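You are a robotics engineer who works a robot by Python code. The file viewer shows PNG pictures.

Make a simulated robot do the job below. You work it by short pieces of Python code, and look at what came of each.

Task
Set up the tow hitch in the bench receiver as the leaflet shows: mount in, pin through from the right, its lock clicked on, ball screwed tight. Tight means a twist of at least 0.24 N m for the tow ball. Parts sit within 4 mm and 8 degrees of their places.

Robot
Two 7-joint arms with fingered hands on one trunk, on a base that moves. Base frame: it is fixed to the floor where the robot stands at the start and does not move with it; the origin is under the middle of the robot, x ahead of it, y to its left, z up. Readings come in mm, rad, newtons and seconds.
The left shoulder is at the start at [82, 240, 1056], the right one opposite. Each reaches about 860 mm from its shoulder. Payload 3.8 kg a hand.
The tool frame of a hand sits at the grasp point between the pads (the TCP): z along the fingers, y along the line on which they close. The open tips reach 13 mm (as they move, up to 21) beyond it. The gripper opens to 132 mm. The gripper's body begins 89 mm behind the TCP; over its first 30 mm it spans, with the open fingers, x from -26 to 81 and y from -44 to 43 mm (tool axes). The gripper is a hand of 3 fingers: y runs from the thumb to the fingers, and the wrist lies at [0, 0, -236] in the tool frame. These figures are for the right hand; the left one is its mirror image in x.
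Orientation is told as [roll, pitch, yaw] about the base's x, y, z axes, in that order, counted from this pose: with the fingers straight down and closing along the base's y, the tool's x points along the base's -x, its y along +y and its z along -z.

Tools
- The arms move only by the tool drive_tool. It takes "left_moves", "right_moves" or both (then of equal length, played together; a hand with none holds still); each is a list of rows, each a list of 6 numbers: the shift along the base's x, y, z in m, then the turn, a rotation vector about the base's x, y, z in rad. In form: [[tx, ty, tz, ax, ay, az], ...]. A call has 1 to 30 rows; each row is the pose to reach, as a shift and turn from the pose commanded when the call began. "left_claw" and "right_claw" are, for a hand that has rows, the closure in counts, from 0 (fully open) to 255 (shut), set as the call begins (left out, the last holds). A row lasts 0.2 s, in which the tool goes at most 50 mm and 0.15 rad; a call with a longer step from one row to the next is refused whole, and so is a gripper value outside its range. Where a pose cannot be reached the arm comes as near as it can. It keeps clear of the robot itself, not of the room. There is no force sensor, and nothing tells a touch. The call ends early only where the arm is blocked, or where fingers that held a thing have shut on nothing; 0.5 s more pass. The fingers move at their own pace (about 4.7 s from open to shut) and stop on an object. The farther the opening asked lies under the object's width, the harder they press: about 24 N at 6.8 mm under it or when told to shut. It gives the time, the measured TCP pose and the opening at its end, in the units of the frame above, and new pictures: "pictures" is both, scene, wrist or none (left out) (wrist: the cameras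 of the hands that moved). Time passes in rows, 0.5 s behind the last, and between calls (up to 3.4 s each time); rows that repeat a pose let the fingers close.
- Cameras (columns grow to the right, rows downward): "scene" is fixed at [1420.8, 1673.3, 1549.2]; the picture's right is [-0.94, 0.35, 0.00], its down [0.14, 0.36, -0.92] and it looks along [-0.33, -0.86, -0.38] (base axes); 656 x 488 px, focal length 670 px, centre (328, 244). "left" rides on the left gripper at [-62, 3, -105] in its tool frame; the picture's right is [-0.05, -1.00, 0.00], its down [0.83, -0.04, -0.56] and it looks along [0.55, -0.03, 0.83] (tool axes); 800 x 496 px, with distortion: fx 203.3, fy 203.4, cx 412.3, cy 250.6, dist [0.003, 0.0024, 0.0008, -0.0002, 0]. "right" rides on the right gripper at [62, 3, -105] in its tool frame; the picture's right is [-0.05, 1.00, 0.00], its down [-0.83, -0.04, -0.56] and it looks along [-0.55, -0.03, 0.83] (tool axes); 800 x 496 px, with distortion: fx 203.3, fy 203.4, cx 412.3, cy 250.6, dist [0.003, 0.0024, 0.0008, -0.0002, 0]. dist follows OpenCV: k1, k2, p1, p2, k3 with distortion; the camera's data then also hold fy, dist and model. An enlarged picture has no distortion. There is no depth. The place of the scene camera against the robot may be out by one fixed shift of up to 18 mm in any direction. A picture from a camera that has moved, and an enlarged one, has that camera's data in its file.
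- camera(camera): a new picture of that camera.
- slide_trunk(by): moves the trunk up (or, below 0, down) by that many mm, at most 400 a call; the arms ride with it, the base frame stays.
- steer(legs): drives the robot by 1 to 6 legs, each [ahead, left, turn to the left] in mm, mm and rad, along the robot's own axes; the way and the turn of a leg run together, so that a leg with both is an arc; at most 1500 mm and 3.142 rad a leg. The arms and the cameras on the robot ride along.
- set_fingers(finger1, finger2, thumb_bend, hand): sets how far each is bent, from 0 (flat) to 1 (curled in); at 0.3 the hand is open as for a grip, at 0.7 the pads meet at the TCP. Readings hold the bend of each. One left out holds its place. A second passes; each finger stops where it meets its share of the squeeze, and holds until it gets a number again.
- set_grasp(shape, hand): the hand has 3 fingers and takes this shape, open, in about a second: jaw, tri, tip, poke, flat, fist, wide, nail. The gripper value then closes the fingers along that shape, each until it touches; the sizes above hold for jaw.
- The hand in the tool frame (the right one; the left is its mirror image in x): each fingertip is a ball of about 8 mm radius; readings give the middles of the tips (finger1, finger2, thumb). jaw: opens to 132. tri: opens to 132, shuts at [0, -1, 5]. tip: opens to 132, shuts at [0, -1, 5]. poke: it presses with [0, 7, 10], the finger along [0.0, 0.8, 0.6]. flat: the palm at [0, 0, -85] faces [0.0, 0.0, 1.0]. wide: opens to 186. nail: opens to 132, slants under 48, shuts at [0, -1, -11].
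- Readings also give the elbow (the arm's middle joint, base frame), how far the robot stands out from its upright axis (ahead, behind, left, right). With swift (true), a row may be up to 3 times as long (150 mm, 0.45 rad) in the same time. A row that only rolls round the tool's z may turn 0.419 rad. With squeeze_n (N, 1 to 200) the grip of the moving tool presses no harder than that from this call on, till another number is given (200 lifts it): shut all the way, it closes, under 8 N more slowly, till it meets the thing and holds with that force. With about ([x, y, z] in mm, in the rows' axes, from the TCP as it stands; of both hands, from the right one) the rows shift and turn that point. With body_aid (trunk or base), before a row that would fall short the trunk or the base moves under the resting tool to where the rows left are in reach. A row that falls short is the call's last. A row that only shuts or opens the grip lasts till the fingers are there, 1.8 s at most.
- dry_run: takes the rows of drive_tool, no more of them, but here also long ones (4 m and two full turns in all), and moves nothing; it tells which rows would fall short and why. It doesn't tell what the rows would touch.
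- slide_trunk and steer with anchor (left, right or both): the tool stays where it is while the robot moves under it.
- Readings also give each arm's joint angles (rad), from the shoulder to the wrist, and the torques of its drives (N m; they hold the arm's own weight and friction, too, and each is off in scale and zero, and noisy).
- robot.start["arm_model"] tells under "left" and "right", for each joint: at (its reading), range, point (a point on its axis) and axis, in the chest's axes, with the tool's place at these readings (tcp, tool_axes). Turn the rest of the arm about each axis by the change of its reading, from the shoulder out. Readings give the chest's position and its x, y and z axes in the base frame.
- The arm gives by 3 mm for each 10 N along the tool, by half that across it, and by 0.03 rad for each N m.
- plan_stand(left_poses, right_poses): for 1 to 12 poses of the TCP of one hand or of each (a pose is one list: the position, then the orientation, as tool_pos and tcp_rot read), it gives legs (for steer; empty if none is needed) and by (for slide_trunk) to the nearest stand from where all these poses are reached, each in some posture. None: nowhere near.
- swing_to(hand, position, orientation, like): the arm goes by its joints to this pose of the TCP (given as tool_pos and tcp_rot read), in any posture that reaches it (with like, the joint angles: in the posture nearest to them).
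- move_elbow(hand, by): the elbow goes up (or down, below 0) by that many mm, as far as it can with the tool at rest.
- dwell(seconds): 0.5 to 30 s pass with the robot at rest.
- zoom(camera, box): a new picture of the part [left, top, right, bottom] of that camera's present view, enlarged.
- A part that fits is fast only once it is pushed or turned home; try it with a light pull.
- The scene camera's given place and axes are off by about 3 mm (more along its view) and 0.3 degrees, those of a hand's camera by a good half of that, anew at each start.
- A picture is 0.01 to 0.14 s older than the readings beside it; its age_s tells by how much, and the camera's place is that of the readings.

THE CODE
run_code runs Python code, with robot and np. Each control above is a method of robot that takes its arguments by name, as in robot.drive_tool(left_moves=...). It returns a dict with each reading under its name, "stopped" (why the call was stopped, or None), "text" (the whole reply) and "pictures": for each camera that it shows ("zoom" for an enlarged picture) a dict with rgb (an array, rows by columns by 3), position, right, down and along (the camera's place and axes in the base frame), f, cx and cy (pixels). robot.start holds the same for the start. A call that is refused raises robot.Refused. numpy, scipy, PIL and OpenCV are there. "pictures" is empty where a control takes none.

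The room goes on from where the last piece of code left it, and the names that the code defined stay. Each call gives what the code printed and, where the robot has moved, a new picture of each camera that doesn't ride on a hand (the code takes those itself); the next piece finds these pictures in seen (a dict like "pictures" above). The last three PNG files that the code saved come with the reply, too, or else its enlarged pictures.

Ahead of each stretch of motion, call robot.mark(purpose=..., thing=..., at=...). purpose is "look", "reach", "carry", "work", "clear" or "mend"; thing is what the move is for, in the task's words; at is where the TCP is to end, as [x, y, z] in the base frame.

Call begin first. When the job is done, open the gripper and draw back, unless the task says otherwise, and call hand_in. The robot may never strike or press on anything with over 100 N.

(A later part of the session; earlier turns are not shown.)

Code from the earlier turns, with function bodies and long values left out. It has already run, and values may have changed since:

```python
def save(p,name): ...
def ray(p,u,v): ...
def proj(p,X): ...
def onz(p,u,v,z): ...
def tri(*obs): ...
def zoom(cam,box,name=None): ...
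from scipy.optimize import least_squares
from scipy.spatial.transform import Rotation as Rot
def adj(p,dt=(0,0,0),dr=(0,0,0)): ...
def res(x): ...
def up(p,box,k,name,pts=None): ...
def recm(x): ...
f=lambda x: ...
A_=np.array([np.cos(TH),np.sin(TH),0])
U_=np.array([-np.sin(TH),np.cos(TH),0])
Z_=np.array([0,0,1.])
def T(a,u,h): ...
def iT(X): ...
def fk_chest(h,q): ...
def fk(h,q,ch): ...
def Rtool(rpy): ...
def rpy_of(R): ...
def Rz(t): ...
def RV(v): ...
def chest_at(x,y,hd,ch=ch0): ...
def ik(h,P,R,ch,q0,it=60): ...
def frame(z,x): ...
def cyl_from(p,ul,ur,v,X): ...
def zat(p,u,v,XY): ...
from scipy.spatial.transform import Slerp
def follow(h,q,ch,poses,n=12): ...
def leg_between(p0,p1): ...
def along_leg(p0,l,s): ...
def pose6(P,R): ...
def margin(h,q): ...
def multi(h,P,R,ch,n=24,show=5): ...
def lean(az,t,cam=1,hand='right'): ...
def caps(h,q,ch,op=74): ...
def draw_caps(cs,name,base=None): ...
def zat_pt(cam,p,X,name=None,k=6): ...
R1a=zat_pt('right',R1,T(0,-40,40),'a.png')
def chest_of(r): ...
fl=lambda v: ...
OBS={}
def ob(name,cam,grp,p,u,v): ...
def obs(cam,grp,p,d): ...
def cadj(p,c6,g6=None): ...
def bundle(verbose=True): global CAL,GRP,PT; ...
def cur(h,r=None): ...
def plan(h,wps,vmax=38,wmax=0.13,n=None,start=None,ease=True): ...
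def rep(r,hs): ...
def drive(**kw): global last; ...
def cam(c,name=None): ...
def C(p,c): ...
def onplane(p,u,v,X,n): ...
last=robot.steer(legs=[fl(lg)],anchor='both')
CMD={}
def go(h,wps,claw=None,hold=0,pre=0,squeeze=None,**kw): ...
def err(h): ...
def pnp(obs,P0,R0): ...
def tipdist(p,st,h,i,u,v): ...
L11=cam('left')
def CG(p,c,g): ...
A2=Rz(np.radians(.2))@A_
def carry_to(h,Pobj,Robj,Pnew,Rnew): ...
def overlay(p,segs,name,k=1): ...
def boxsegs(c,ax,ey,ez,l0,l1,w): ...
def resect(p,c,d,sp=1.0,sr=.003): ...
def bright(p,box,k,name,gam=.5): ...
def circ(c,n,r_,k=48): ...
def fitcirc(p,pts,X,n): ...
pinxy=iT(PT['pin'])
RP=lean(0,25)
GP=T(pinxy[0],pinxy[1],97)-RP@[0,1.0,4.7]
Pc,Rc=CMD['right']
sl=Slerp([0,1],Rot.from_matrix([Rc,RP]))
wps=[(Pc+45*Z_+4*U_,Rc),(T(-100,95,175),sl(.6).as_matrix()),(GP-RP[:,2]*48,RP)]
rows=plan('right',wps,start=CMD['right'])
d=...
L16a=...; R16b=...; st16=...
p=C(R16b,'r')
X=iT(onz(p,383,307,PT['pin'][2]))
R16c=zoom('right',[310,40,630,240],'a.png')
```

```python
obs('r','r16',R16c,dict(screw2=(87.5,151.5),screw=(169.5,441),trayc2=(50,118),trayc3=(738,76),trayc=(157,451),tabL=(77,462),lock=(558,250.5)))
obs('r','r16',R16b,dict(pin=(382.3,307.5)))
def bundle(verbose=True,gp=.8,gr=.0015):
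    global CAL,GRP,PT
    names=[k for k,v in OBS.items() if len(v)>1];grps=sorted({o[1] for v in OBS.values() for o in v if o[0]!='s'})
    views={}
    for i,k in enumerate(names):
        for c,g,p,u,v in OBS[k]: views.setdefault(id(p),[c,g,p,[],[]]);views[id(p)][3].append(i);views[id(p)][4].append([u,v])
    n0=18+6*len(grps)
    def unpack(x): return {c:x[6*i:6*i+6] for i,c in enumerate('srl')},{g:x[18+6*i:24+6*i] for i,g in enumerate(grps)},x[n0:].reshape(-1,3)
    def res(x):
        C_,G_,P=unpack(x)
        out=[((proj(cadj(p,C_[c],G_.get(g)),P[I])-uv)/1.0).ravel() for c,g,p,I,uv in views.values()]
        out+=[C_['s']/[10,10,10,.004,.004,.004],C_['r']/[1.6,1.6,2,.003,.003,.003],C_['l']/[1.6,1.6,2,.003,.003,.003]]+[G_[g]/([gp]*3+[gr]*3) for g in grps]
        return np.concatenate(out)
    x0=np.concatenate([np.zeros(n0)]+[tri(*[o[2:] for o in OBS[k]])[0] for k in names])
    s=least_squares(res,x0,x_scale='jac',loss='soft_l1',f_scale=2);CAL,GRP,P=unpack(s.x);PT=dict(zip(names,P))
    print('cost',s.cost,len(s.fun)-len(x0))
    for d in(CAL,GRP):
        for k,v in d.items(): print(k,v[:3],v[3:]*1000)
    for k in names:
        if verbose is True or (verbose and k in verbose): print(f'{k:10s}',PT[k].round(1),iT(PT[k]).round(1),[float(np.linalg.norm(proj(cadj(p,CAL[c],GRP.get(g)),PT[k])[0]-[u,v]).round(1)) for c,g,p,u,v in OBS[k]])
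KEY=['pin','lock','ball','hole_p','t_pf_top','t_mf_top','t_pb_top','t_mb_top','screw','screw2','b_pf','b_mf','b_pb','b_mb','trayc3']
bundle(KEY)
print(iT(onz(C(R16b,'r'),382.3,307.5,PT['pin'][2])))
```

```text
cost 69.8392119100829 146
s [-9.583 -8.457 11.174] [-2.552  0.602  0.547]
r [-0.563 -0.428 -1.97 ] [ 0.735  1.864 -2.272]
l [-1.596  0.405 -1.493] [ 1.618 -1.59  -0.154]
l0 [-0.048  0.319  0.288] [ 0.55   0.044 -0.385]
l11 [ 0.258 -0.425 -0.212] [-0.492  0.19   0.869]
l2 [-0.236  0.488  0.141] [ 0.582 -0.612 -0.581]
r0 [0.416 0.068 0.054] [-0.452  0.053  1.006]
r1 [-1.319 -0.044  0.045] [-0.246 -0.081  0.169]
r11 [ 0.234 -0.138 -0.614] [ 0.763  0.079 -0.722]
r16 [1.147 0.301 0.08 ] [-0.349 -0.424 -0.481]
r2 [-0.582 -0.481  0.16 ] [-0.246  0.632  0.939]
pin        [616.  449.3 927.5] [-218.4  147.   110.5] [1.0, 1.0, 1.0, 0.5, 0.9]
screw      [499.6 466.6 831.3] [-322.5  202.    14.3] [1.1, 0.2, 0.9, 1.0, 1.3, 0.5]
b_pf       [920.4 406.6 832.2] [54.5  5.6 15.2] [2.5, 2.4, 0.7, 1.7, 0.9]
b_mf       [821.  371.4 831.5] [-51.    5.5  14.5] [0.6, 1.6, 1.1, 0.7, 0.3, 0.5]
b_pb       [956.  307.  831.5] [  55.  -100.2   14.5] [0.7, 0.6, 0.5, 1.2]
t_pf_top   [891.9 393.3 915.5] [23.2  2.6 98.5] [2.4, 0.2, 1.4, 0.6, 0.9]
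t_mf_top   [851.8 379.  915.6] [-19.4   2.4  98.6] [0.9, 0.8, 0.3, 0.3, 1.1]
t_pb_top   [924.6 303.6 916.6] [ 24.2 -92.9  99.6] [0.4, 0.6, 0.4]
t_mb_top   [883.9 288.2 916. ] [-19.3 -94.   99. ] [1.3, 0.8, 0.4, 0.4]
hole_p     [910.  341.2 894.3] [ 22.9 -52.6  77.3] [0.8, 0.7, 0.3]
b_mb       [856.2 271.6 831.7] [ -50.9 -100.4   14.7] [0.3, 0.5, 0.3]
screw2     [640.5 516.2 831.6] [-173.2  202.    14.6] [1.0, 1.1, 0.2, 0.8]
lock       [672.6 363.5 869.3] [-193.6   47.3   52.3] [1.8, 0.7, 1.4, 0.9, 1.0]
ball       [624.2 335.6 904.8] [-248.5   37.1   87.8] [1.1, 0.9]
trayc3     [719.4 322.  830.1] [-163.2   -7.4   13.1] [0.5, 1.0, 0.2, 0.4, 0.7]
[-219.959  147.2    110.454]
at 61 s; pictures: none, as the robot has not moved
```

```python
GP=T(-218.2,146.7,97.2)-RP@[0,0.8,4.7]
robot.mark(purpose='reach',thing='pin',at=fl(GP))
go('right',[(GP,RP)],claw=176,vmax=22)
R17=cam('right');R17b=zoom('right',[290,110,550,290],'a.png');st17=last
L17=cam('left');L17a=zat_pt('left',L11,GP,'c.png',8)
print(proj(C(R17b,'r'),PT['pin']))
```

```text
t 62.1 stopped None
right [616.7 449.9 917.6] T [-217.6  147.3  100.6] [-0.004, -0.44, -2.795] w 40.4 [0.58, 0.58, 0.58] [[11.9, 28.1, 5.4], [-12.2, 27.4, 4.9], [-0.5, -29.1, 3.7]]
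   q [2.412, 1.147, -1.644, 2.351, 2.073, -1.676, 2.018] tau [9.76, 2.71, 4.33, -1.97, 0.64, -0.3, 0.01] elbow [-387.   41.  392.]
   ["right joints allow a turn about the tool's z of: [1.047, -5.061]", 'robot x, y, heading: [552.7, 808.5, -0.822]', 'chest position: [580.9, 779.3, 1062.2]']
   measured-commanded (a,u,h): [-1.4 -0.2 -0.9] mrad [3.6 3.7 6.3]
[[386.108 399.817]]
at 62 s; pictures: scene, a.png, c.png
```

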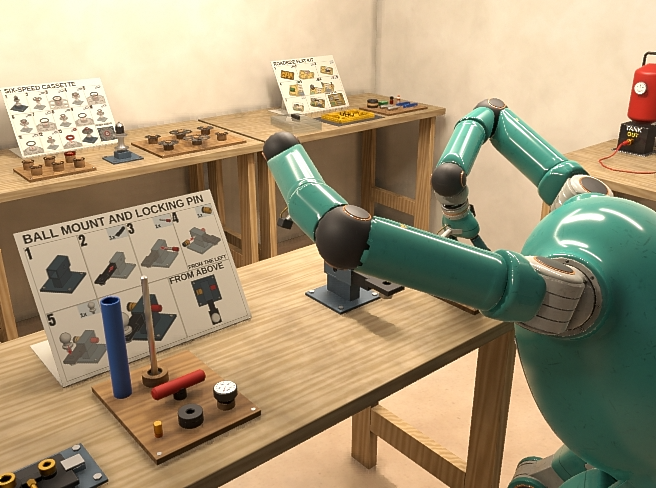

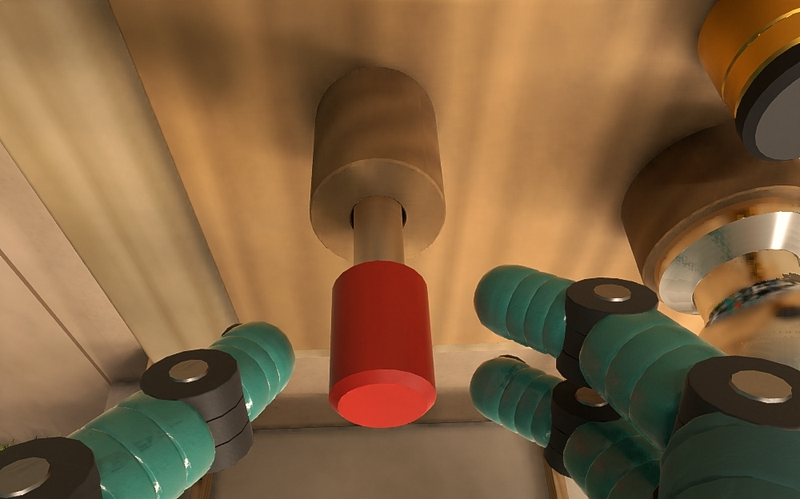

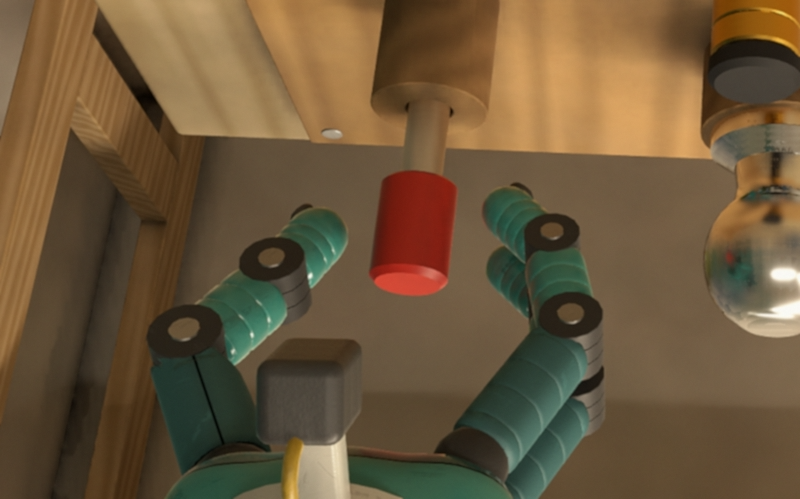

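```python
drive(right_moves=[[0.]*6],right_claw=255)
R18=cam('right');R18b=zoom('right',[290,110,550,290],'a.png');st18=last
if 8<last['right_gripper_width']<24:
    robot.mark(purpose='carry',thing='pin',at=fl(T(-41,-52.6,79)))
    go('right',[(GP+58*Z_,RP)],vmax=20)
R19=cam('right');R19b=zoom('right',[290,110,550,290],'b.png');st19=last
L19=cam('left');L19a=zat_pt('left',L11,GP+25*Z_,'c.png',8)
```

```text
t 63.8 stopped None
right [616.9 449.9 917.4] T [-217.4  147.3  100.4] [-0.004, -0.439, -2.795] w 14.4 [0.65, 0.67, 0.66] [[11.5, 17.4, 5.5], [-11.0, 14.5, 4.8], [-0.2, -14.7, 4.2]]
   q [2.412, 1.147, -1.644, 2.351, 2.072, -1.674, 2.018] tau [9.95, 2.68, 4.39, -1.61, 0.74, -0.46, 0.08] elbow [-387.   41.  392.]
   ["right joints allow a turn about the tool's z of: [1.047, -5.061]", 'robot x, y, heading: [552.7, 808.5, -0.822]', 'chest position: [581.0, 779.2, 1062.2]']
t 65.3 stopped None
right [616.5 451.  976.9] T [-217.4  148.5  159.9] [-0.004, -0.439, -2.795] w 14.2 [0.65, 0.67, 0.66] [[12.1, 15.7, 5.5], [-12.0, 12.7, 5.0], [-0.2, -14.7, 4.2]]
   q [2.513, 1.189, -1.564, 2.292, 2.218, -1.789, 1.969] tau [10.08, 1.93, 4.63, -2.91, 0.7, -0.5, 0.1] elbow [-396.   53.  413.]
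   ["right joints allow a turn about the tool's z of: [1.222, -5.061]", 'robot x, y, heading: [552.7, 808.5, -0.822]', 'chest position: [580.9, 779.2, 1062.2]']
   measured-commanded (a,u,h): [-1.2  1.   0.4] mrad [3.6 2.7 6.3]
at 65 s; pictures: scene, a.png, b.png, c.png
```

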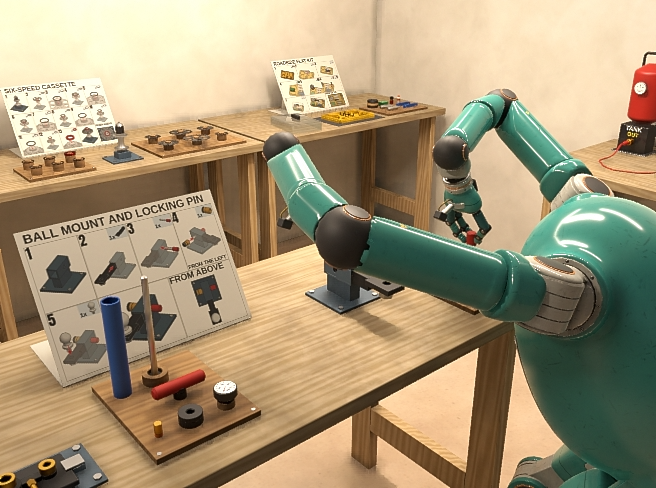

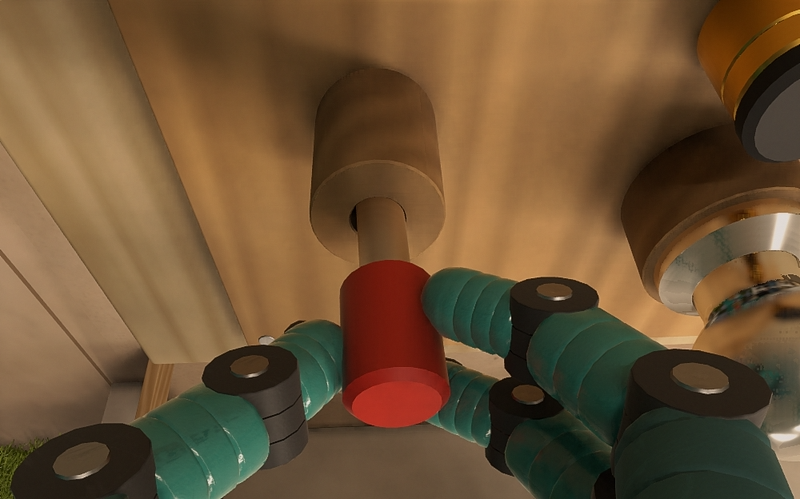

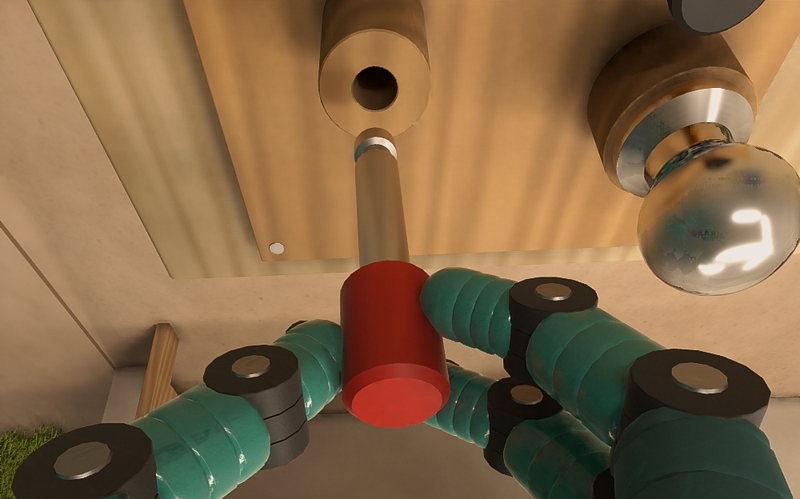

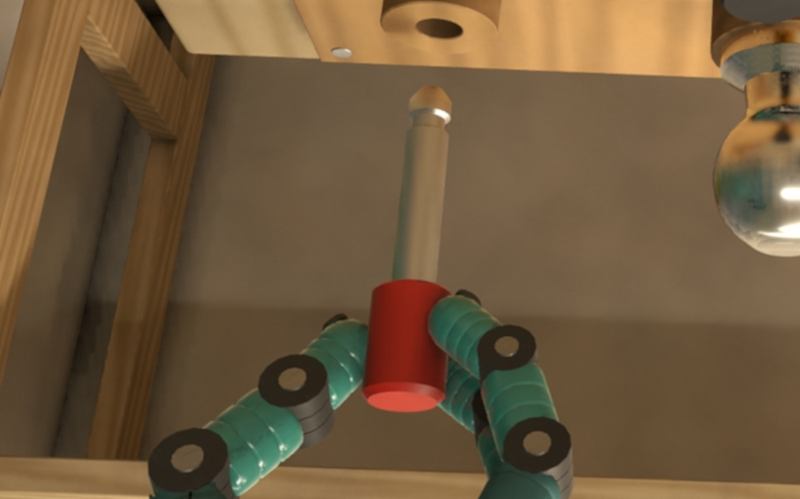

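```python
c25,s25=np.cos(np.radians(25)),np.sin(np.radians(25))
RPI=frame(A2*c25-Z_*s25,Z_)
lk=iT(PT['lock']);RLk=lean(0,25,1,'left');GL=T(lk[0],lk[1],36.5)-RLk@[0,1.5,4.7]
def go2(wl,wr,nl,nr,dl=0,dr=0,cl=None,cr=None,run=True):
    rl=[[0.]*6]*dl+plan('left',wl,start=CMD['left'],n=nl);rr=[[0.]*6]*dr+plan('right',wr,start=CMD['right'],n=nr)
    N=max(len(rl),len(rr));rl+=[rl[-1]]*(N-len(rl));rr+=[rr[-1]]*(N-len(rr))
    if not run: return rl,rr
    a=dict(left_moves=rl,right_moves=rr)
    if cl is not None:a['left_claw']=cl
    if cr is not None:a['right_claw']=cr
    r=drive(**a)
    for h,w in(('left',wl),('right',wr)):
        CMD[h]=(np.array(w[-1][0],float),w[-1][1]) if not r['stopped'] else cur(h);err(h)
    return r
def cloud(h,q,ch,op=30,load=0):
    p,R,pts,_=fk(h,q,ch);sx=1 if h=='right' else -1;L=lambda v:p+R@(np.array(v,float)*[sx,1,1])
    cs=[(pts[1],pts[3],48),(pts[3],pts[5],42),(pts[5],L([0,0,-125]),38),(L([66,3,-105]),L([-32,0,-115]),17)]
    for x,s_ in((12,1),(-12,1),(0,-1)): cs+=[(L([x,s_*30,-90]),L([x,s_*(40+op*.45),-28]),13),(L([x,s_*(40+op*.45),-28]),L([x,s_*op,5]),10)]
    if load: cs.append((L([0,0,5]),L([s25*load,0,5+c25*load]),8 if h=='right' else 15))
    return np.array([np.r_[a+(b-a)*t,r_] for a,b,r_ in cs for t in np.linspace(0,1,12)])
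FIX=np.array([np.r_[PT['ball'],24],np.r_[T(-248.5,37,30),27],np.r_[T(-218.4,147,35),22]]+[np.r_[T(2,u,77),28] for u in np.linspace(-80,110,14)])
def gap(a,b): return (np.linalg.norm(a[:,None,:3]-b[None,:,:3],axis=2)-a[:,None,3]-b[None,:,3]).min()
def simulate(rl,rr,ll=0,lr=80):
    ch=chest_of(last);q={h:np.array(last[h+'_joint angles']) for h in('left','right')};out=[]
    for a,b in zip(rl,rr):
        cl={}
        for h,row,ld in(('left',a,ll),('right',b,lr)):
            q[h],e,er,_=ik(h,CMD[h][0]+1000*np.array(row[:3]),RV(row[3:])@CMD[h][1],ch,q[h],25);cl[h]=cloud(h,q[h],ch,load=ld)
        out.append((gap(cl['left'],cl['right']),gap(cl['left'],FIX),gap(cl['right'],FIX)))
    print(np.array(out).T.round());print(q)
sl=Slerp([0,1],Rot.from_matrix([RP,RPI]))
wr=[(T(-195,60,195),sl(.45).as_matrix()),(T(-175,-62,175),RPI)]
wl=[(T(-70,50,180),RLk),(GL-RLk[:,2]*55,RLk)]
rl,rr=go2(wl,wr,14,16,dl=7,run=False);simulate(rl,rr);print(robot.dry_run(left_moves=rl,right_moves=rr)['text'])
```

```text
[[210. 215. 222. 232. 243. 255. 257. 234. 201. 166. 133. 103.  79.  64.  50.  47.  39.  36.  28.  29.  29.]
 [143. 143. 143. 143. 143. 143. 143. 134. 119. 104.  90.  79.  72.  71.  75.  81.  88.  83.  63.  49.  44.]
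 [ 16.  30.  48.  66.  70.  73.  74.  77.  81.  86.  87.  88.  88.  84.  83.  73.  73.  73.  73.  73.  73.]]
{'left': array([ 2.329,  0.46 , -1.541,  1.457, -1.012,  1.043,  0.957]), 'right': array([ 2.093,  1.89 , -1.73 ,  1.938,  2.862, -0.707,  0.179])}
right hand would fall short: row 16, 17, 18, 19, 20, 21 (row 16: joint 5 at its end (1 is at the shoulder); short by 4.0 mm and 0.035 rad; another posture of the arm reaches the last pose; with body_aid the robot looks for a place from which the rows are in reach)
left fingertips at the last pose, as now bent (base frame): [[680.0, 443.0, 898.0], [659.0, 436.0, 908.0], [720.0, 299.0, 904.0]]
right fingertips at the last pose, as now bent (base frame): [[740.0, 255.0, 1001.0], [729.0, 254.0, 979.0], [724.0, 282.0, 990.0]]
at 65 s; pictures: scene
```

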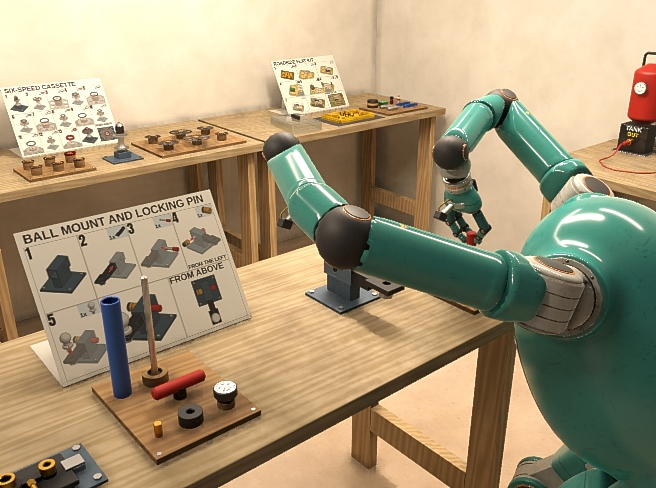

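```python
def rowto(h,P,R): return fl((np.array(P)-CMD[h][0])/1000)+fl(Rot.from_matrix(R@CMD[h][1].T).as_rotvec())
ch=chest_of(last)
for ro in(0,20,35):
    dd=Z_*np.cos(np.radians(ro))+U_*np.sin(np.radians(ro));Rr=frame(A2*c25-dd*s25,dd);sl=Slerp([0,1],Rot.from_matrix([RP,Rr]))
    ps=[('mid',T(-195,60,195),sl(.35).as_matrix()),('wait',T(-170,-80,175),sl(.75).as_matrix()),('pre',T(-130,-53,79),Rr),('in',T(-41,-53,79),Rr)]
    print('roll',ro);follow('right',last['right_joint angles'],ch,ps)
    print(robot.dry_run(right_moves=[rowto('right',P,R) for _,P,R in ps])['text'])
```

```text
roll 0
mid          [ 2.577  1.583 -1.611  2.166  2.109 -1.522  1.512] err 0.0 worst 0.0 turn 32 elbow [-516.  102.  396.]
wait         [ 2.258  1.737 -1.667  1.832  2.357 -0.964  0.787] err 0.0 worst 0.0 turn 36 elbow [-556.  115.  349.]
pre          [ 1.006  1.621 -0.697  1.948  2.607 -0.542  0.323] err 0.0 worst 0.0 turn 23 elbow [-581.  116.  244.]
in           [ 1.329  1.414 -0.938  1.92   2.217 -0.447  0.729] err 0.0 worst 0.0 turn 0 elbow [-525.   69.  218.]
every row is in reach
right fingertips at the last pose, as now bent (base frame): [[863.0, 308.0, 905.0], [853.0, 307.0, 883.0], [847.0, 335.0, 894.0]]
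roll 20
mid          [ 2.586  1.592 -1.58   2.246  2.021 -1.515  1.518] err 0.0 worst 0.0 turn 32 elbow [-518.  105.  397.]
wait         [ 2.281  1.81  -1.675  1.993  2.142 -0.809  0.764] err 0.0 worst 0.0 turn 37 elbow [-573.  132.  348.]
pre          [ 0.937  1.681 -0.688  2.078  2.594 -0.293  0.019] err 0.0 worst 0.0 turn 23 elbow [-591.  128.  257.]
in           [ 1.621  1.512 -1.363  2.059  2.02  -0.108  0.661] err 0.0 worst 0.0 turn 0 elbow [-525.   69.  267.]
every row is in reach
right fingertips at the last pose, as now bent (base frame): [[862.0, 312.0, 910.0], [854.0, 304.0, 888.0], [848.0, 334.0, 889.0]]
roll 35
mid          [ 2.591  1.592 -1.557  2.305  1.955 -1.516  1.525] err 0.0 worst 0.0 turn 33 elbow [-518.  105.  398.]
wait         [ 2.288  1.86  -1.685  2.107  1.939 -0.699  0.78 ] err 0.0 worst 0.0 turn 38 elbow [-583.  144.  345.]
pre          [ 0.796  1.673 -0.582  2.151  2.521 -0.128 -0.179] err 0.0 worst 0.0 turn 24 elbow [-598.  135.  250.]
in           [ 1.81   1.522 -1.644  2.136  2.515  0.144 -0.066] err 0.0 worst 0.0 turn 0 elbow [-519.   67.  288.]
every row is in reach
right fingertips at the last pose, as now bent (base frame): [[860.0, 315.0, 912.0], [854.0, 302.0, 893.0], [848.0, 331.0, 886.0]]
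at 65 s; pictures: scene
```

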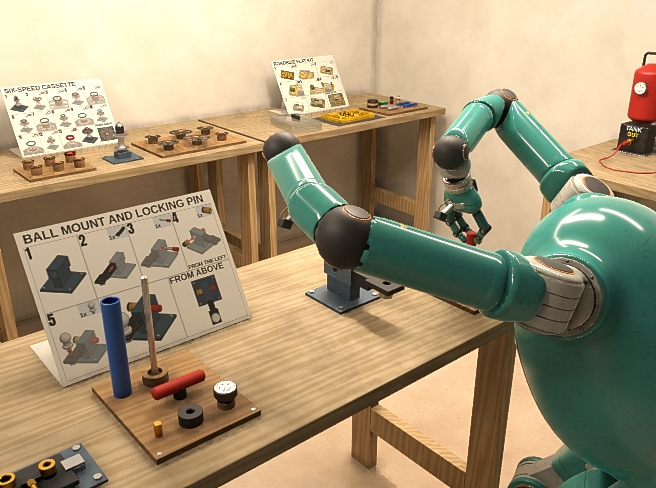

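```python
sl=Slerp([0,1],Rot.from_matrix([RP,RPI]))
wr=[(T(-200,60,190),sl(.35).as_matrix()),(T(-175,-82,172),sl(.75).as_matrix())]
wl=[(T(-70,52,180),RLk),(GL-RLk[:,2]*55,RLk)]
rl,rr=go2(wl,wr,12,13,dl=6,run=False);simulate(rl,rr);d=robot.dry_run(left_moves=rl,right_moves=rr)['text'];print(d)
assert d.startswith('every')
robot.mark(purpose='reach',thing='lock',at=fl(GL))
go2(wl,wr,12,13,dl=6,cl=158)
L20=cam('left','a.png');L20b=zoom('left',[290,110,550,290],'b.png');st20=last
R20=cam('right','c.png')
```

```text
[[210. 215. 222. 231. 241. 253. 248. 211. 172. 138. 114. 101.  88.  71.  51.  41.  42.  43.]
 [143. 143. 143. 143. 143. 143. 133. 114.  97.  82.  73.  71.  76.  84.  88.  67.  51.  44.]
 [ 16.  31.  48.  60.  60.  64.  70.  78.  80.  85.  88.  83.  81.  81.  81.  81.  81.  81.]]
{'left': array([ 2.329,  0.46 , -1.541,  1.457, -1.012,  1.043,  0.957]), 'right': array([ 2.25 ,  1.744, -1.67 ,  1.826,  2.364, -0.966,  0.767])}
every row is in reach
left fingertips at the last pose, as now bent (base frame): [[680.0, 443.0, 898.0], [659.0, 436.0, 908.0], [720.0, 299.0, 904.0]]
right fingertips at the last pose, as now bent (base frame): [[749.0, 237.0, 993.0], [731.0, 234.0, 977.0], [729.0, 263.0, 986.0]]
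t 69.2 stopped None
left [695.5 369.1 906.8] T [-170.1   45.    89.8] [0.003, 0.441, 0.335] w 48.9 [0.55, 0.55, 0.55] [[-12.0, 33.8, 5.3], [11.2, 32.8, 4.9], [0.0, -33.7, 4.3]]
   q [2.327, 0.461, -1.543, 1.459, -1.012, 1.038, 0.953] tau [17.26, 4.77, 6.0, 0.1, 0.14, -0.14, -0.04] elbow [173. 219. 345.]
right [731.3 246.6 989.1] T [-177.   -82.5  172.1] [0.001, 0.743, -2.793] w 14.2 [0.65, 0.67, 0.66] [[12.1, 15.7, 5.5], [-12.3, 12.8, 4.0], [-0.2, -14.7, 4.2]]
   q [2.107, 1.747, -1.508, 1.829, 2.344, -0.984, 0.782] tau [8.83, 3.47, 6.69, -2.2, 0.98, 0.62, 0.09] elbow [-561.  112.  342.]
   ["left joints allow a turn about the tool's z of: [4.014, -2.967]", "right joints allow a turn about the tool's z of: [2.269, -3.84]", 'robot x, y, heading: [552.7, 808.5, -0.822]', 'chest position: [580.9, 779.1, 1062.2]']
   measured-commanded (a,u,h): [-1.7 -0.8 -0.8] mrad [ 2.7  4.7 -4.9]
   measured-commanded (a,u,h): [-2.  -0.5  0.1] mrad [-1.3 -1.2  6.6]
at 69 s; pictures: scene, a.png, b.png, c.png
```

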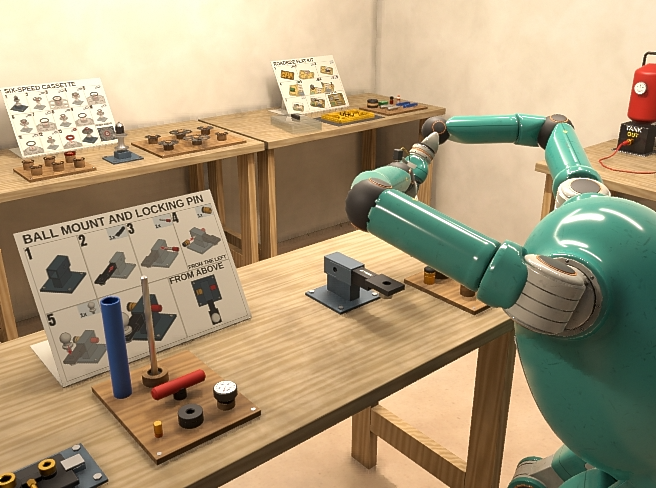

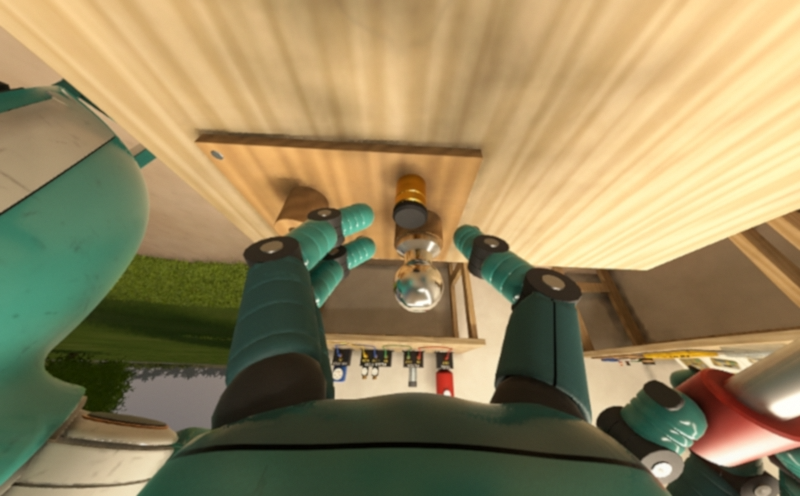

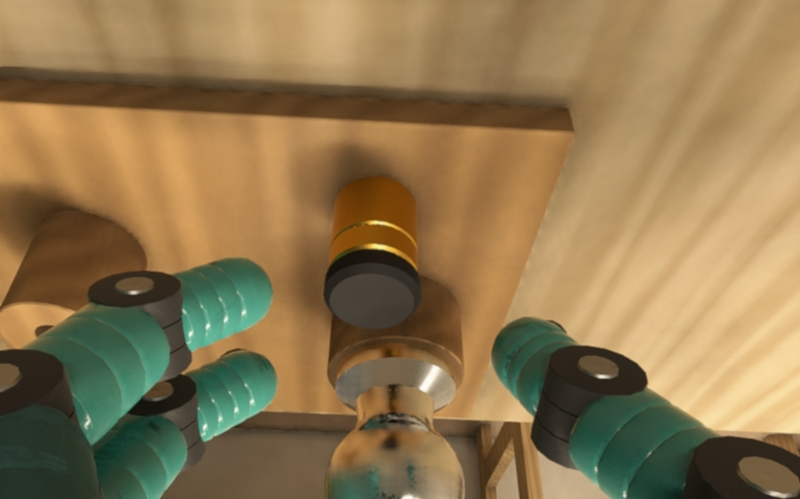

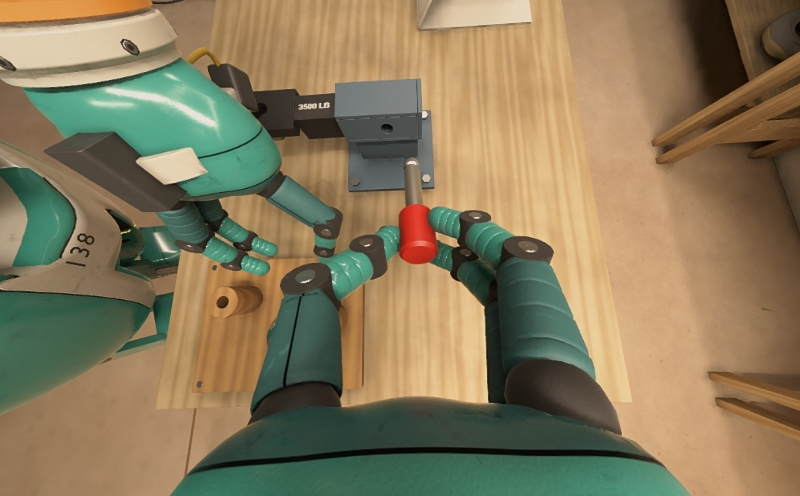

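```python
S20=zoom('scene',[300,240,410,322],'a.png')
R20a=zoom('right',[270,72,470,196],'b.png')
L20c=zoom('left',[180,120,510,325],'c.png')
p=C(L20b,'l');print(proj(p,[PT['lock'],PT['trayc3']]),iT(onz(p,371,301,PT['lock'][2])),lk)
print([tipdist(p,st20,'left',*x) for x in[(2,491,355),(0,272,288),(1,277,379)]])
```

```text
[[373.339 302.278]
 [575.515 133.292]] [-193.123   47.976   52.255] [-193.621   47.282   52.255]
[array([-0.2,  8.7,  2.4]), array([-1.7, -9.2,  2.4]), array([-1.7, -8.2,  2.6])]
at 69 s; pictures: a.png, b.png, c.png
```

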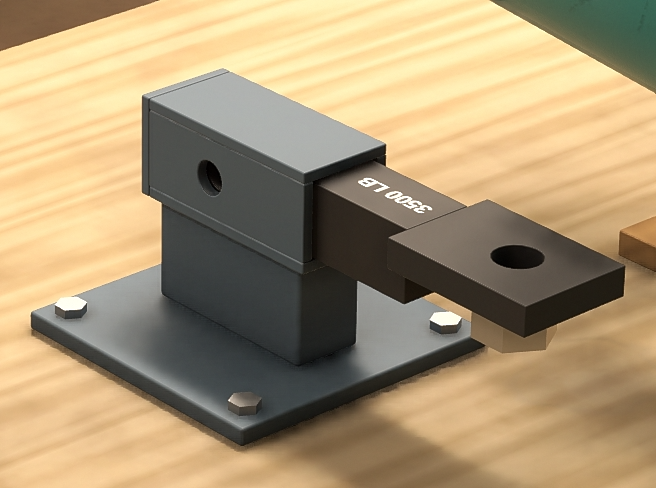

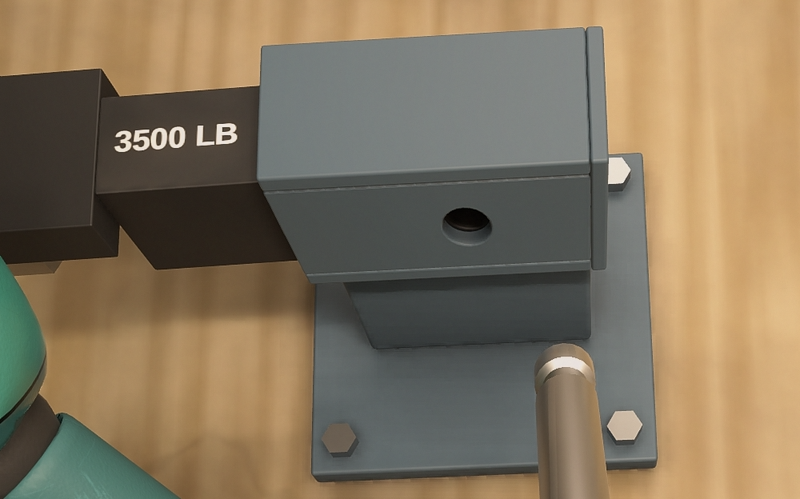

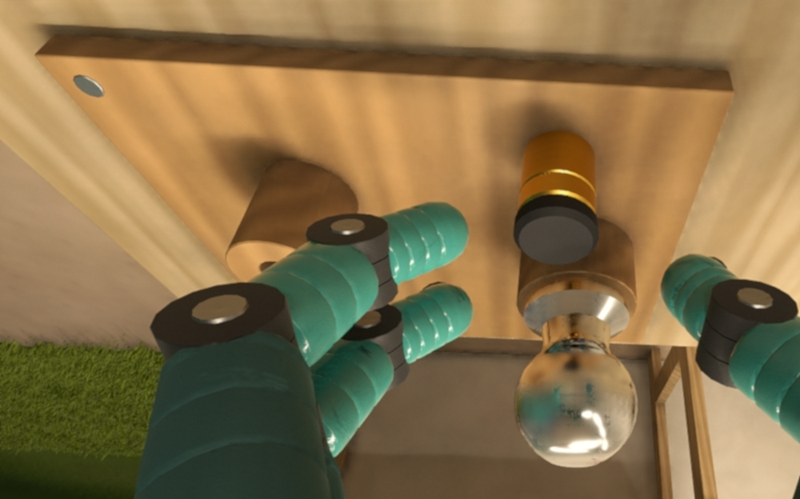

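```python
GL=T(-193.4+1.3,47.6+0.6,36.5+0.6)-RLk@[0,1.8,4.7]
go('left',[(GL,RLk)],claw=168,vmax=22)
L21=cam('left','a.png');L21b=zoom('left',[290,130,550,310],'b.png');st21=last
R21=cam('right');R21a=zat_pt('right',R21,PT['lock'],'c.png',4)
print(proj(C(L21b,'l'),PT['lock']))
```

```text
t 70.5 stopped None
left [676.2 363.7 857.9] T [-190.1   46.3   40.9] [0.003, 0.439, 0.335] w 43.0 [0.56, 0.56, 0.57] [[-12.6, 30.4, 5.7], [11.9, 30.8, 6.0], [0.3, -31.4, 5.3]]
   q [2.271, 0.38, -1.59, 1.438, -1.073, 0.956, 0.977] tau [17.16, 4.57, 5.87, 0.33, 0.14, -0.18, -0.03] elbow [153. 208. 317.]
   ["left joints allow a turn about the tool's z of: [4.014, -3.142]", 'robot x, y, heading: [552.7, 808.5, -0.822]', 'chest position: [580.9, 779.1, 1062.2]']
   measured-commanded (a,u,h): [-0.  -0.1 -0.5] mrad [ 2.7  2.7 -4.9]
[[375.468 360.751]]
at 70 s; pictures: scene, a.png, b.png, c.png
```

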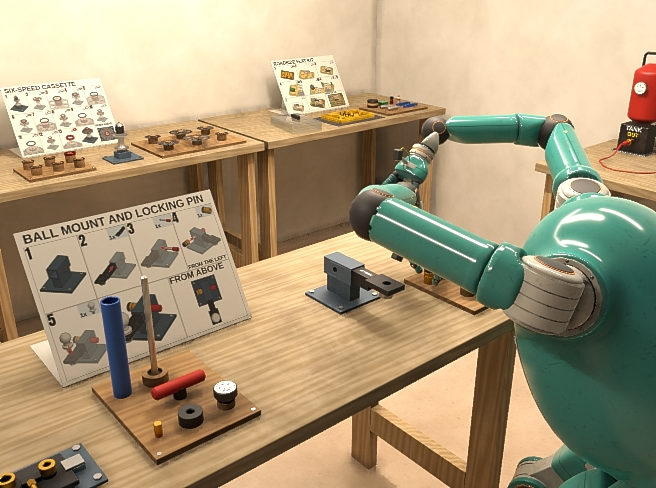

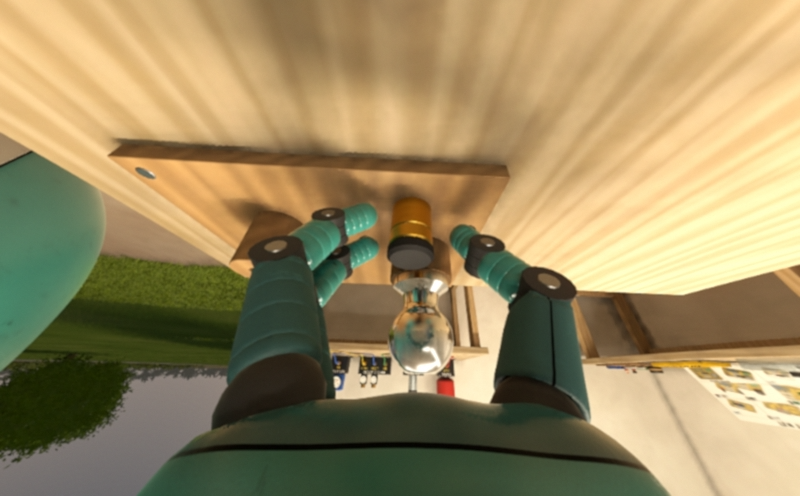

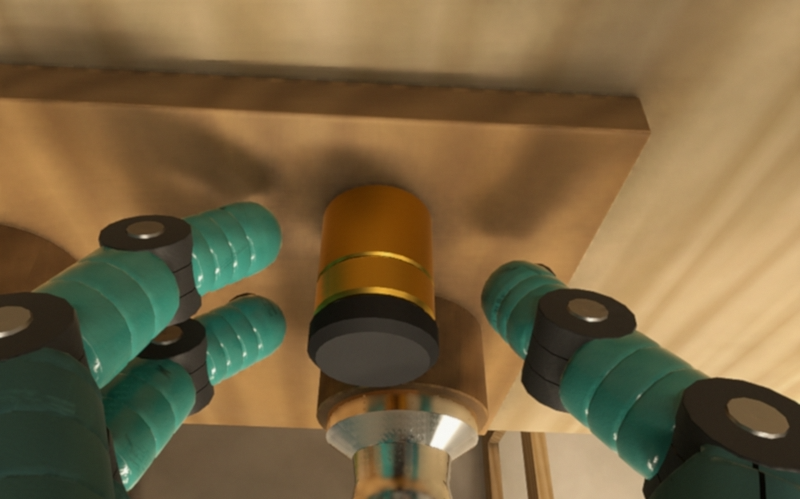

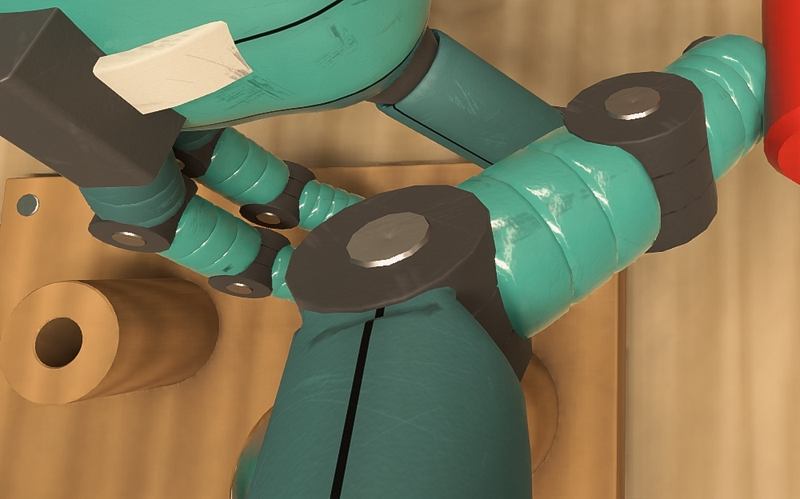

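```python
drive(left_moves=[[0.]*6],left_claw=255)
L22=cam('left');L22b=zoom('left',[290,130,550,310],'b.png');st22=last
obs('l','l20',L20c,dict(screw2=(88,86),trayc2=(36,55),trayc3=(734,92),lock=(556,241)))
obs('l','l21',L21b,dict(trayc3=(650,131),lock=(373,360)))
obs('r','r17',R17b,dict(pin=(382,405)))
obs('r','r20',R20a,dict(b_mf=(339,440),b_mb=(625,426),t_pf_top=(261,46),t_mf_top=(257,180),t_mb_top=(608,161),t_pb_top=(603,26),t_mf_bot=(310,283),hole_m=(467.5,226.5),f_pr=(102,69),f_pl=(91,224)))
obs('r','r1',R1a,dict(hole_m=(346,348)))
obs('s','s0',S20,dict(f_h=(517,256.5),f_pr=(387,236),f_pl=(488,199),f_fr=(525,308),f_fl=(625,266)))
obs('l','l16',L16a,dict(b_pf=(465,10),b_pb=(769,22.5),t_pb_top=(754,275),t_mb_top=(695,346),t_pb_bot=(729,181),hole_p=(624,220.5),screw2=(48,348),t_pf_top=(470,262),t_mf_top=(446,333),t_pf_bot=(465,169),trayc3=(405,353),f_h=(200.5,272.5),f_pr=(318,231),f_pl=(313,320),f_fr=(105,219),f_fl=(129,311)))
KEY+=['hole_m','f_h','f_pr','f_pl','f_fr','f_fl']
bundle(KEY)
```

```text
t 72.1 stopped None
left [676.2 363.7 857.4] T [-190.1   46.3   40.4] [0.001, 0.441, 0.335] w 18.9 [0.65, 0.64, 0.65] [[-12.3, 17.5, 4.3], [12.4, 18.4, 5.2], [0.1, -16.5, 3.2]]
   q [2.271, 0.38, -1.592, 1.438, -1.073, 0.955, 0.977] tau [17.65, 4.05, 6.39, -0.06, 0.25, -0.17, -0.04] elbow [153. 208. 317.]
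   ["left joints allow a turn about the tool's z of: [4.014, -3.142]", 'robot x, y, heading: [552.7, 808.5, -0.822]', 'chest position: [580.9, 779.1, 1062.2]']
cost 87.40830634923984 206
s [-9.008 -7.276 10.404] [-1.989  0.321  0.023]
r [-0.422 -0.676 -2.304] [ 1.06   1.708 -2.575]
l [-1.412  0.544 -1.82 ] [ 1.359 -2.236 -0.64 ]
l0 [-0.193  0.463  0.255] [ 0.734  0.238 -0.357]
l11 [ 0.275 -0.11  -0.383] [-0.564  0.051  0.688]
l16 [ 0.348 -0.803 -0.091] [-0.268  0.027 -0.427]
l2 [-0.4    0.846 -0.043] [ 0.468 -0.987 -0.287]
l20 [-0.107  0.107  0.227] [0.814 0.418 0.476]
l21 [ 0.08  -0.087  0.218] [-0.321 -0.092 -0.126]
r0 [0.595 0.071 0.136] [-0.312 -0.227  1.019]
r1 [-1.268 -0.088  0.041] [-0.294 -0.195  0.22 ]
r11 [ 0.159 -0.052 -0.604] [ 0.764  0.163 -0.669]
r16 [0.611 0.537 0.183] [-0.316 -0.169 -0.656]
r17 [ 0.41  -0.245 -0.562] [ 0.009 -0.267  0.129]
r2 [-0.963 -0.169  0.182] [-0.069  0.817  0.902]
r20 [ 0.106 -0.336  0.363] [ 0.177 -0.553 -0.053]
pin        [615.9 449.6 927.5] [-218.5  147.4  110.5] [1.2, 1.1, 0.9, 0.6, 0.8, 0.2]
screw      [499.4 467.  831.3] [-322.6  202.4   14.3] [1.1, 0.2, 0.9, 0.9, 1.4, 0.4]
b_pf       [920.4 407.  832.2] [54.6  6.  15.2] [2.8, 2.4, 0.7, 1.9, 0.5, 0.8]
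b_mf       [820.9 371.7 831.4] [-51.    5.8  14.4] [0.7, 1.5, 1.2, 0.9, 0.2, 0.5, 0.8]
b_pb       [956.1 307.3 831.3] [ 55.1 -99.9  14.3] [0.3, 1.0, 0.6, 1.0, 0.9]
t_pf_top   [891.9 393.7 915.5] [23.3  3.  98.5] [1.8, 0.5, 1.6, 0.9, 0.8, 0.5, 0.8]
t_mf_top   [851.8 379.3 915.6] [-19.3   2.6  98.6] [1.1, 0.7, 0.2, 0.6, 0.9, 0.3, 1.1]
t_pb_top   [924.1 303.  915.8] [ 23.5 -93.3  98.8] [0.5, 0.6, 0.4, 0.4, 0.6]
t_mb_top   [883.9 288.6 916. ] [-19.2 -93.6  99. ] [1.6, 1.0, 0.6, 0.2, 0.7, 0.2]
hole_p     [909.8 341.3 893.9] [ 22.8 -52.5  76.9] [0.7, 0.7, 0.2, 0.1]
b_mb       [856.2 272.2 831.8] [-50.8 -99.8  14.8] [0.0, 0.8, 0.4, 0.4]
screw2     [640.3 516.6 831.5] [-173.1  202.4   14.5] [0.9, 1.1, 0.4, 1.1, 0.5, 0.2]
lock       [672.4 363.8 869.4] [-193.6   47.7   52.4] [1.5, 1.2, 1.3, 1.2, 1.2, 0.7, 0.4]
ball       [624.1 335.9 904.8] [-248.5   37.4   87.8] [1.0, 0.9]
trayc3     [719.3 322.4 830.1] [-163.2   -7.    13.1] [0.4, 1.0, 0.1, 0.4, 0.5, 0.2, 0.4, 0.6]
hole_m     [870.1 327.9 894.7] [-19.1 -51.9  77.7] [0.4, 0.4]
f_pr       [878.4 442.2 908.7] [26.7 53.2 91.7] [0.8, 1.8, 2.5]
f_pl       [830.3 425.1 908.7] [-24.4  53.   91.7] [0.5, 1.5, 0.8]
f_h        [840.3 472.9 908.1] [ 1.  94.8 91.1] [0.6, 0.6]
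f_fr       [854.1 509.3 907.1] [ 26.  124.5  90.1] [0.7, 0.6]
f_fl       [805.7 492.  907.2] [-25.4 124.2  90.2] [0.0, 0.0]
at 72 s; pictures: scene, b.png
```

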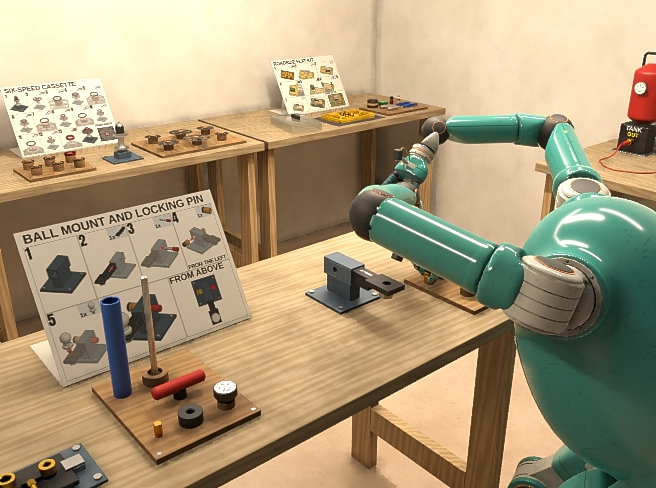

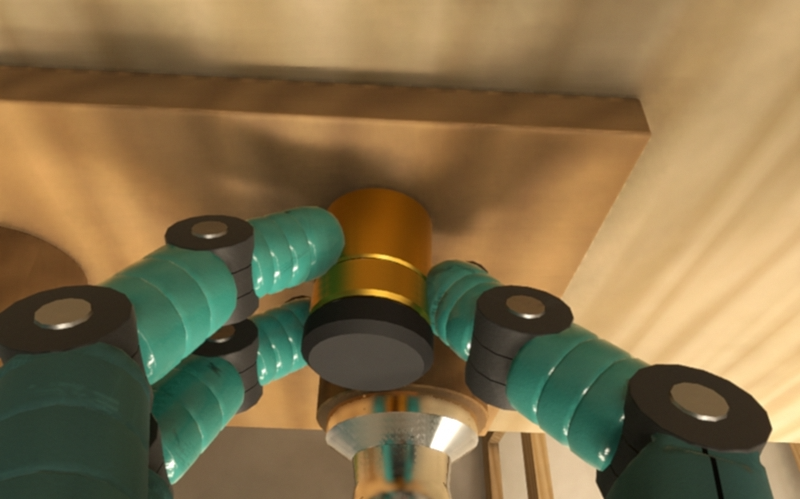

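```python
HM=T(-19.2,-52.2,77.4);HP=T(23.2,-52.3,77.1)
ch=chest_of(last)
for ro in(25,35,45):
    dd=Z_*np.cos(np.radians(ro))+U_*np.sin(np.radians(ro));Rr=frame(-A2*c25-dd*s25,-dd);sl=Slerp([0,1],Rot.from_matrix([RLk,Rr]))
    ps=[('up',GL+60*Z_,RLk),('mid',T(-80,30,185),sl(.4).as_matrix()),('wait',T(95,-35,165),sl(.95).as_matrix()),('pre',T(100,-51,79),Rr),('in',T(50,-51,79),Rr)]
    print('roll',ro);follow('left',last['left_joint angles'],ch,ps)
    print(robot.dry_run(left_moves=[rowto('left',P,R) for _,P,R in ps])['text'])
ro=np.radians(35);dd=Z_*np.cos(ro)+U_*np.sin(ro);RLI=frame(-A2*c25-dd*s25,-dd);sl=Slerp([0,1],Rot.from_matrix([RLk,RLI]))
wl=[(GL+45*Z_+4*A_,RLk),(T(-70,35,185),sl(.35).as_matrix()),(T(95,-35,165),sl(.95).as_matrix())]
wr=[(T(-138,-52,82),RPI)]
rl,rr=go2(wl,wr,24,9,dr=15,run=False);simulate(rl,rr,ll=15);print(robot.dry_run(left_moves=rl,right_moves=rr)['text'])
print(np.abs(np.diff(np.array([[0]*6]+rl),axis=0)).max(0),[round(float(np.linalg.norm((Rot.from_rotvec(b[3:])*Rot.from_rotvec(a[3:]).inv()).as_rotvec())),3) for a,b in zip(rl,rl[1:])])
```

```text
roll 25
up           [ 2.356  0.41  -1.525  1.414 -1.002  1.057  0.98 ] err 0.0 worst 0.0 turn 0 elbow [154. 216. 348.]
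mid          [ 2.28   0.632 -1.499  1.164 -0.495  1.367  1.535] err 0.0 worst 0.0 turn 65 elbow [226. 239. 341.]
wait         [ 2.095  0.919 -1.672  1.033 -0.06   1.271  2.493] err 0.0 worst 0.0 turn 89 elbow [316. 292. 299.]
pre          [ 1.959  0.839 -1.696  0.946 -0.034  1.207  2.474] err 0.0 worst 0.0 turn 8 elbow [308. 279. 251.]
in           [ 1.984  0.824 -1.696  1.085 -0.033  1.058  2.504] err 0.0 worst 0.0 turn 0 elbow [303. 275. 257.]
every row is in reach
left fingertips at the last pose, as now bent (base frame): [[929.0, 337.0, 911.0], [942.0, 331.0, 891.0], [927.0, 365.0, 887.0]]
roll 35
up           [ 2.356  0.41  -1.525  1.414 -1.002  1.057  0.98 ] err 0.0 worst 0.0 turn 0 elbow [154. 216. 348.]
mid          [ 2.255  0.669 -1.474  1.223 -0.507  1.307  1.482] err 0.0 worst 0.0 turn 62 elbow [239. 244. 336.]
wait         [ 2.055  0.976 -1.617  1.133 -0.068  1.166  2.339] err 0.0 worst 0.0 turn 86 elbow [331. 306. 293.]
pre          [ 1.917  0.894 -1.636  1.048 -0.037  1.104  2.305] err 0.0 worst 0.0 turn 8 elbow [323. 294. 246.]
in           [ 1.938  0.873 -1.638  1.176 -0.038  0.956  2.332] err 0.0 worst 0.0 turn 0 elbow [317. 288. 250.]
every row is in reach
left fingertips at the last pose, as now bent (base frame): [[928.0, 340.0, 912.0], [942.0, 331.0, 895.0], [927.0, 363.0, 885.0]]
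roll 45
up           [ 2.356  0.41  -1.525  1.414 -1.002  1.057  0.98 ] err 0.0 worst 0.0 turn 0 elbow [154. 216. 348.]
mid          [ 2.23   0.7   -1.448  1.274 -0.519  1.255  1.425] err 0.0 worst 0.0 turn 59 elbow [249. 248. 331.]
wait         [ 2.     1.019 -1.552  1.212 -0.071  1.079  2.178] err 0.0 worst 0.0 turn 82 elbow [342. 318. 283.]
pre          [ 1.86   0.934 -1.566  1.124 -0.037  1.022  2.128] err 0.0 worst 0.0 turn 7 elbow [334. 306. 235.]
in           [ 1.878  0.908 -1.569  1.245 -0.039  0.875  2.15 ] err 0.0 worst 0.0 turn 0 elbow [328. 299. 238.]
every row is in reach
left fingertips at the last pose, as now bent (base frame): [[927.0, 343.0, 914.0], [942.0, 331.0, 899.0], [928.0, 361.0, 883.0]]
[[ 45.  36.  30.  38.  53.  61.  67.  75.  84.  92.  97. 103. 106. 109. 111. 112. 112. 113. 115. 117. 121. 126. 129. 131.]
 [ 17.  25.  43.  62.  80.  92.  82.  72.  64.  56.  49.  45.  44.  42.  41.  42.  45.  49.  53.  58.  62.  66.  69.  70.]
 [ 81.  81.  81.  81.  81.  81.  81.  81.  81.  81.  81.  81.  81.  81.  81.  75.  66.  57.  48.  40.  33.  26.  22.  20.]]
{'left': array([ 2.063,  0.976, -1.633,  1.133, -0.055,  1.166,  2.332]), 'right': array([ 0.943,  1.635, -0.63 ,  1.951,  2.619, -0.56 ,  0.314])}
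every row is in reach
left fingertips at the last pose, as now bent (base frame): [[963.0, 372.0, 999.0], [977.0, 360.0, 983.0], [966.0, 393.0, 970.0]]
right fingertips at the last pose, as now bent (base frame): [[771.0, 276.0, 908.0], [760.0, 276.0, 886.0], [755.0, 304.0, 897.0]]
[0.015 0.005 0.035 0.071 0.054 0.085] [0.007, 0.103, 0.123, 0.123, 0.123, 0.123, 0.123, 0.123, 0.123, 0.123, 0.123, 0.123, 0.123, 0.123, 0.123, 0.123, 0.123, 0.123, 0.123, 0.123, 0.123, 0.086, 0.043]
at 72 s; pictures: scene
```

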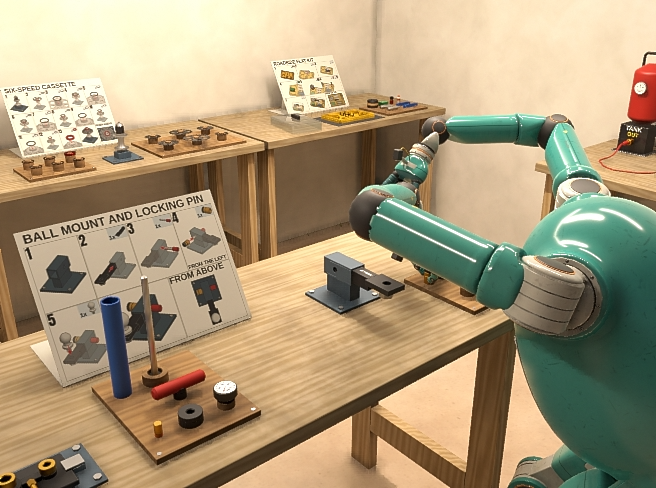

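```python
wl[0]=(GL+40*Z_,RLk)
robot.mark(purpose='carry',thing='pin and lock',at=fl(wr[-1][0]))
go2(wl,wr,25,10,dr=15)
R23=cam('right');R23a=zoom('right',[300,70,540,280],'a.png');st23=last
L23=cam('left','c.png');L23a=zat_pt('left',L23,T(-50,-52,80),'b.png',4.5)
```

```text
t 77.6 stopped None
left [973.2 382.8 981.3] T [ 96.4 -34.4 164.3] [1.075, -0.745, 2.464] w 18.9 [0.65, 0.64, 0.65] [[-11.7, 15.7, 5.1], [12.4, 18.4, 5.2], [0.1, -16.5, 3.2]]
   q [2.056, 0.977, -1.623, 1.133, -0.061, 1.173, 2.332] tau [19.49, 3.07, 6.36, -0.03, 1.05, 0.37, -0.08] elbow [332. 304. 291.]
right [756.8 286.8 899.3] T [-139.6  -53.    82.3] [-0.004, 1.138, -2.797] w 14.3 [0.65, 0.67, 0.66] [[12.1, 15.7, 5.5], [-12.3, 12.8, 4.0], [-0.2, -14.7, 4.2]]
   q [1.279, 1.716, -1.052, 1.965, 2.878, -0.517, 0.082] tau [7.75, 10.83, 6.56, -0.23, 0.93, 0.05, 0.07] elbow [-581.  119.  279.]
   ["left joints allow a turn about the tool's z of: [5.76, -1.047]", "right joints allow a turn about the tool's z of: [2.793, -3.84]", 'robot x, y, heading: [552.7, 808.5, -0.822]', 'chest position: [581.0, 778.5, 1063.4]']
   measured-commanded (a,u,h): [ 1.4  0.6 -0.7] mrad [-0.1  3.  -4. ]
   measured-commanded (a,u,h): [-1.6 -1.   0.3] mrad [ 1.7 -3.5  6.1]
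at 78 s; pictures: scene, a.png, c.png, b.png
```

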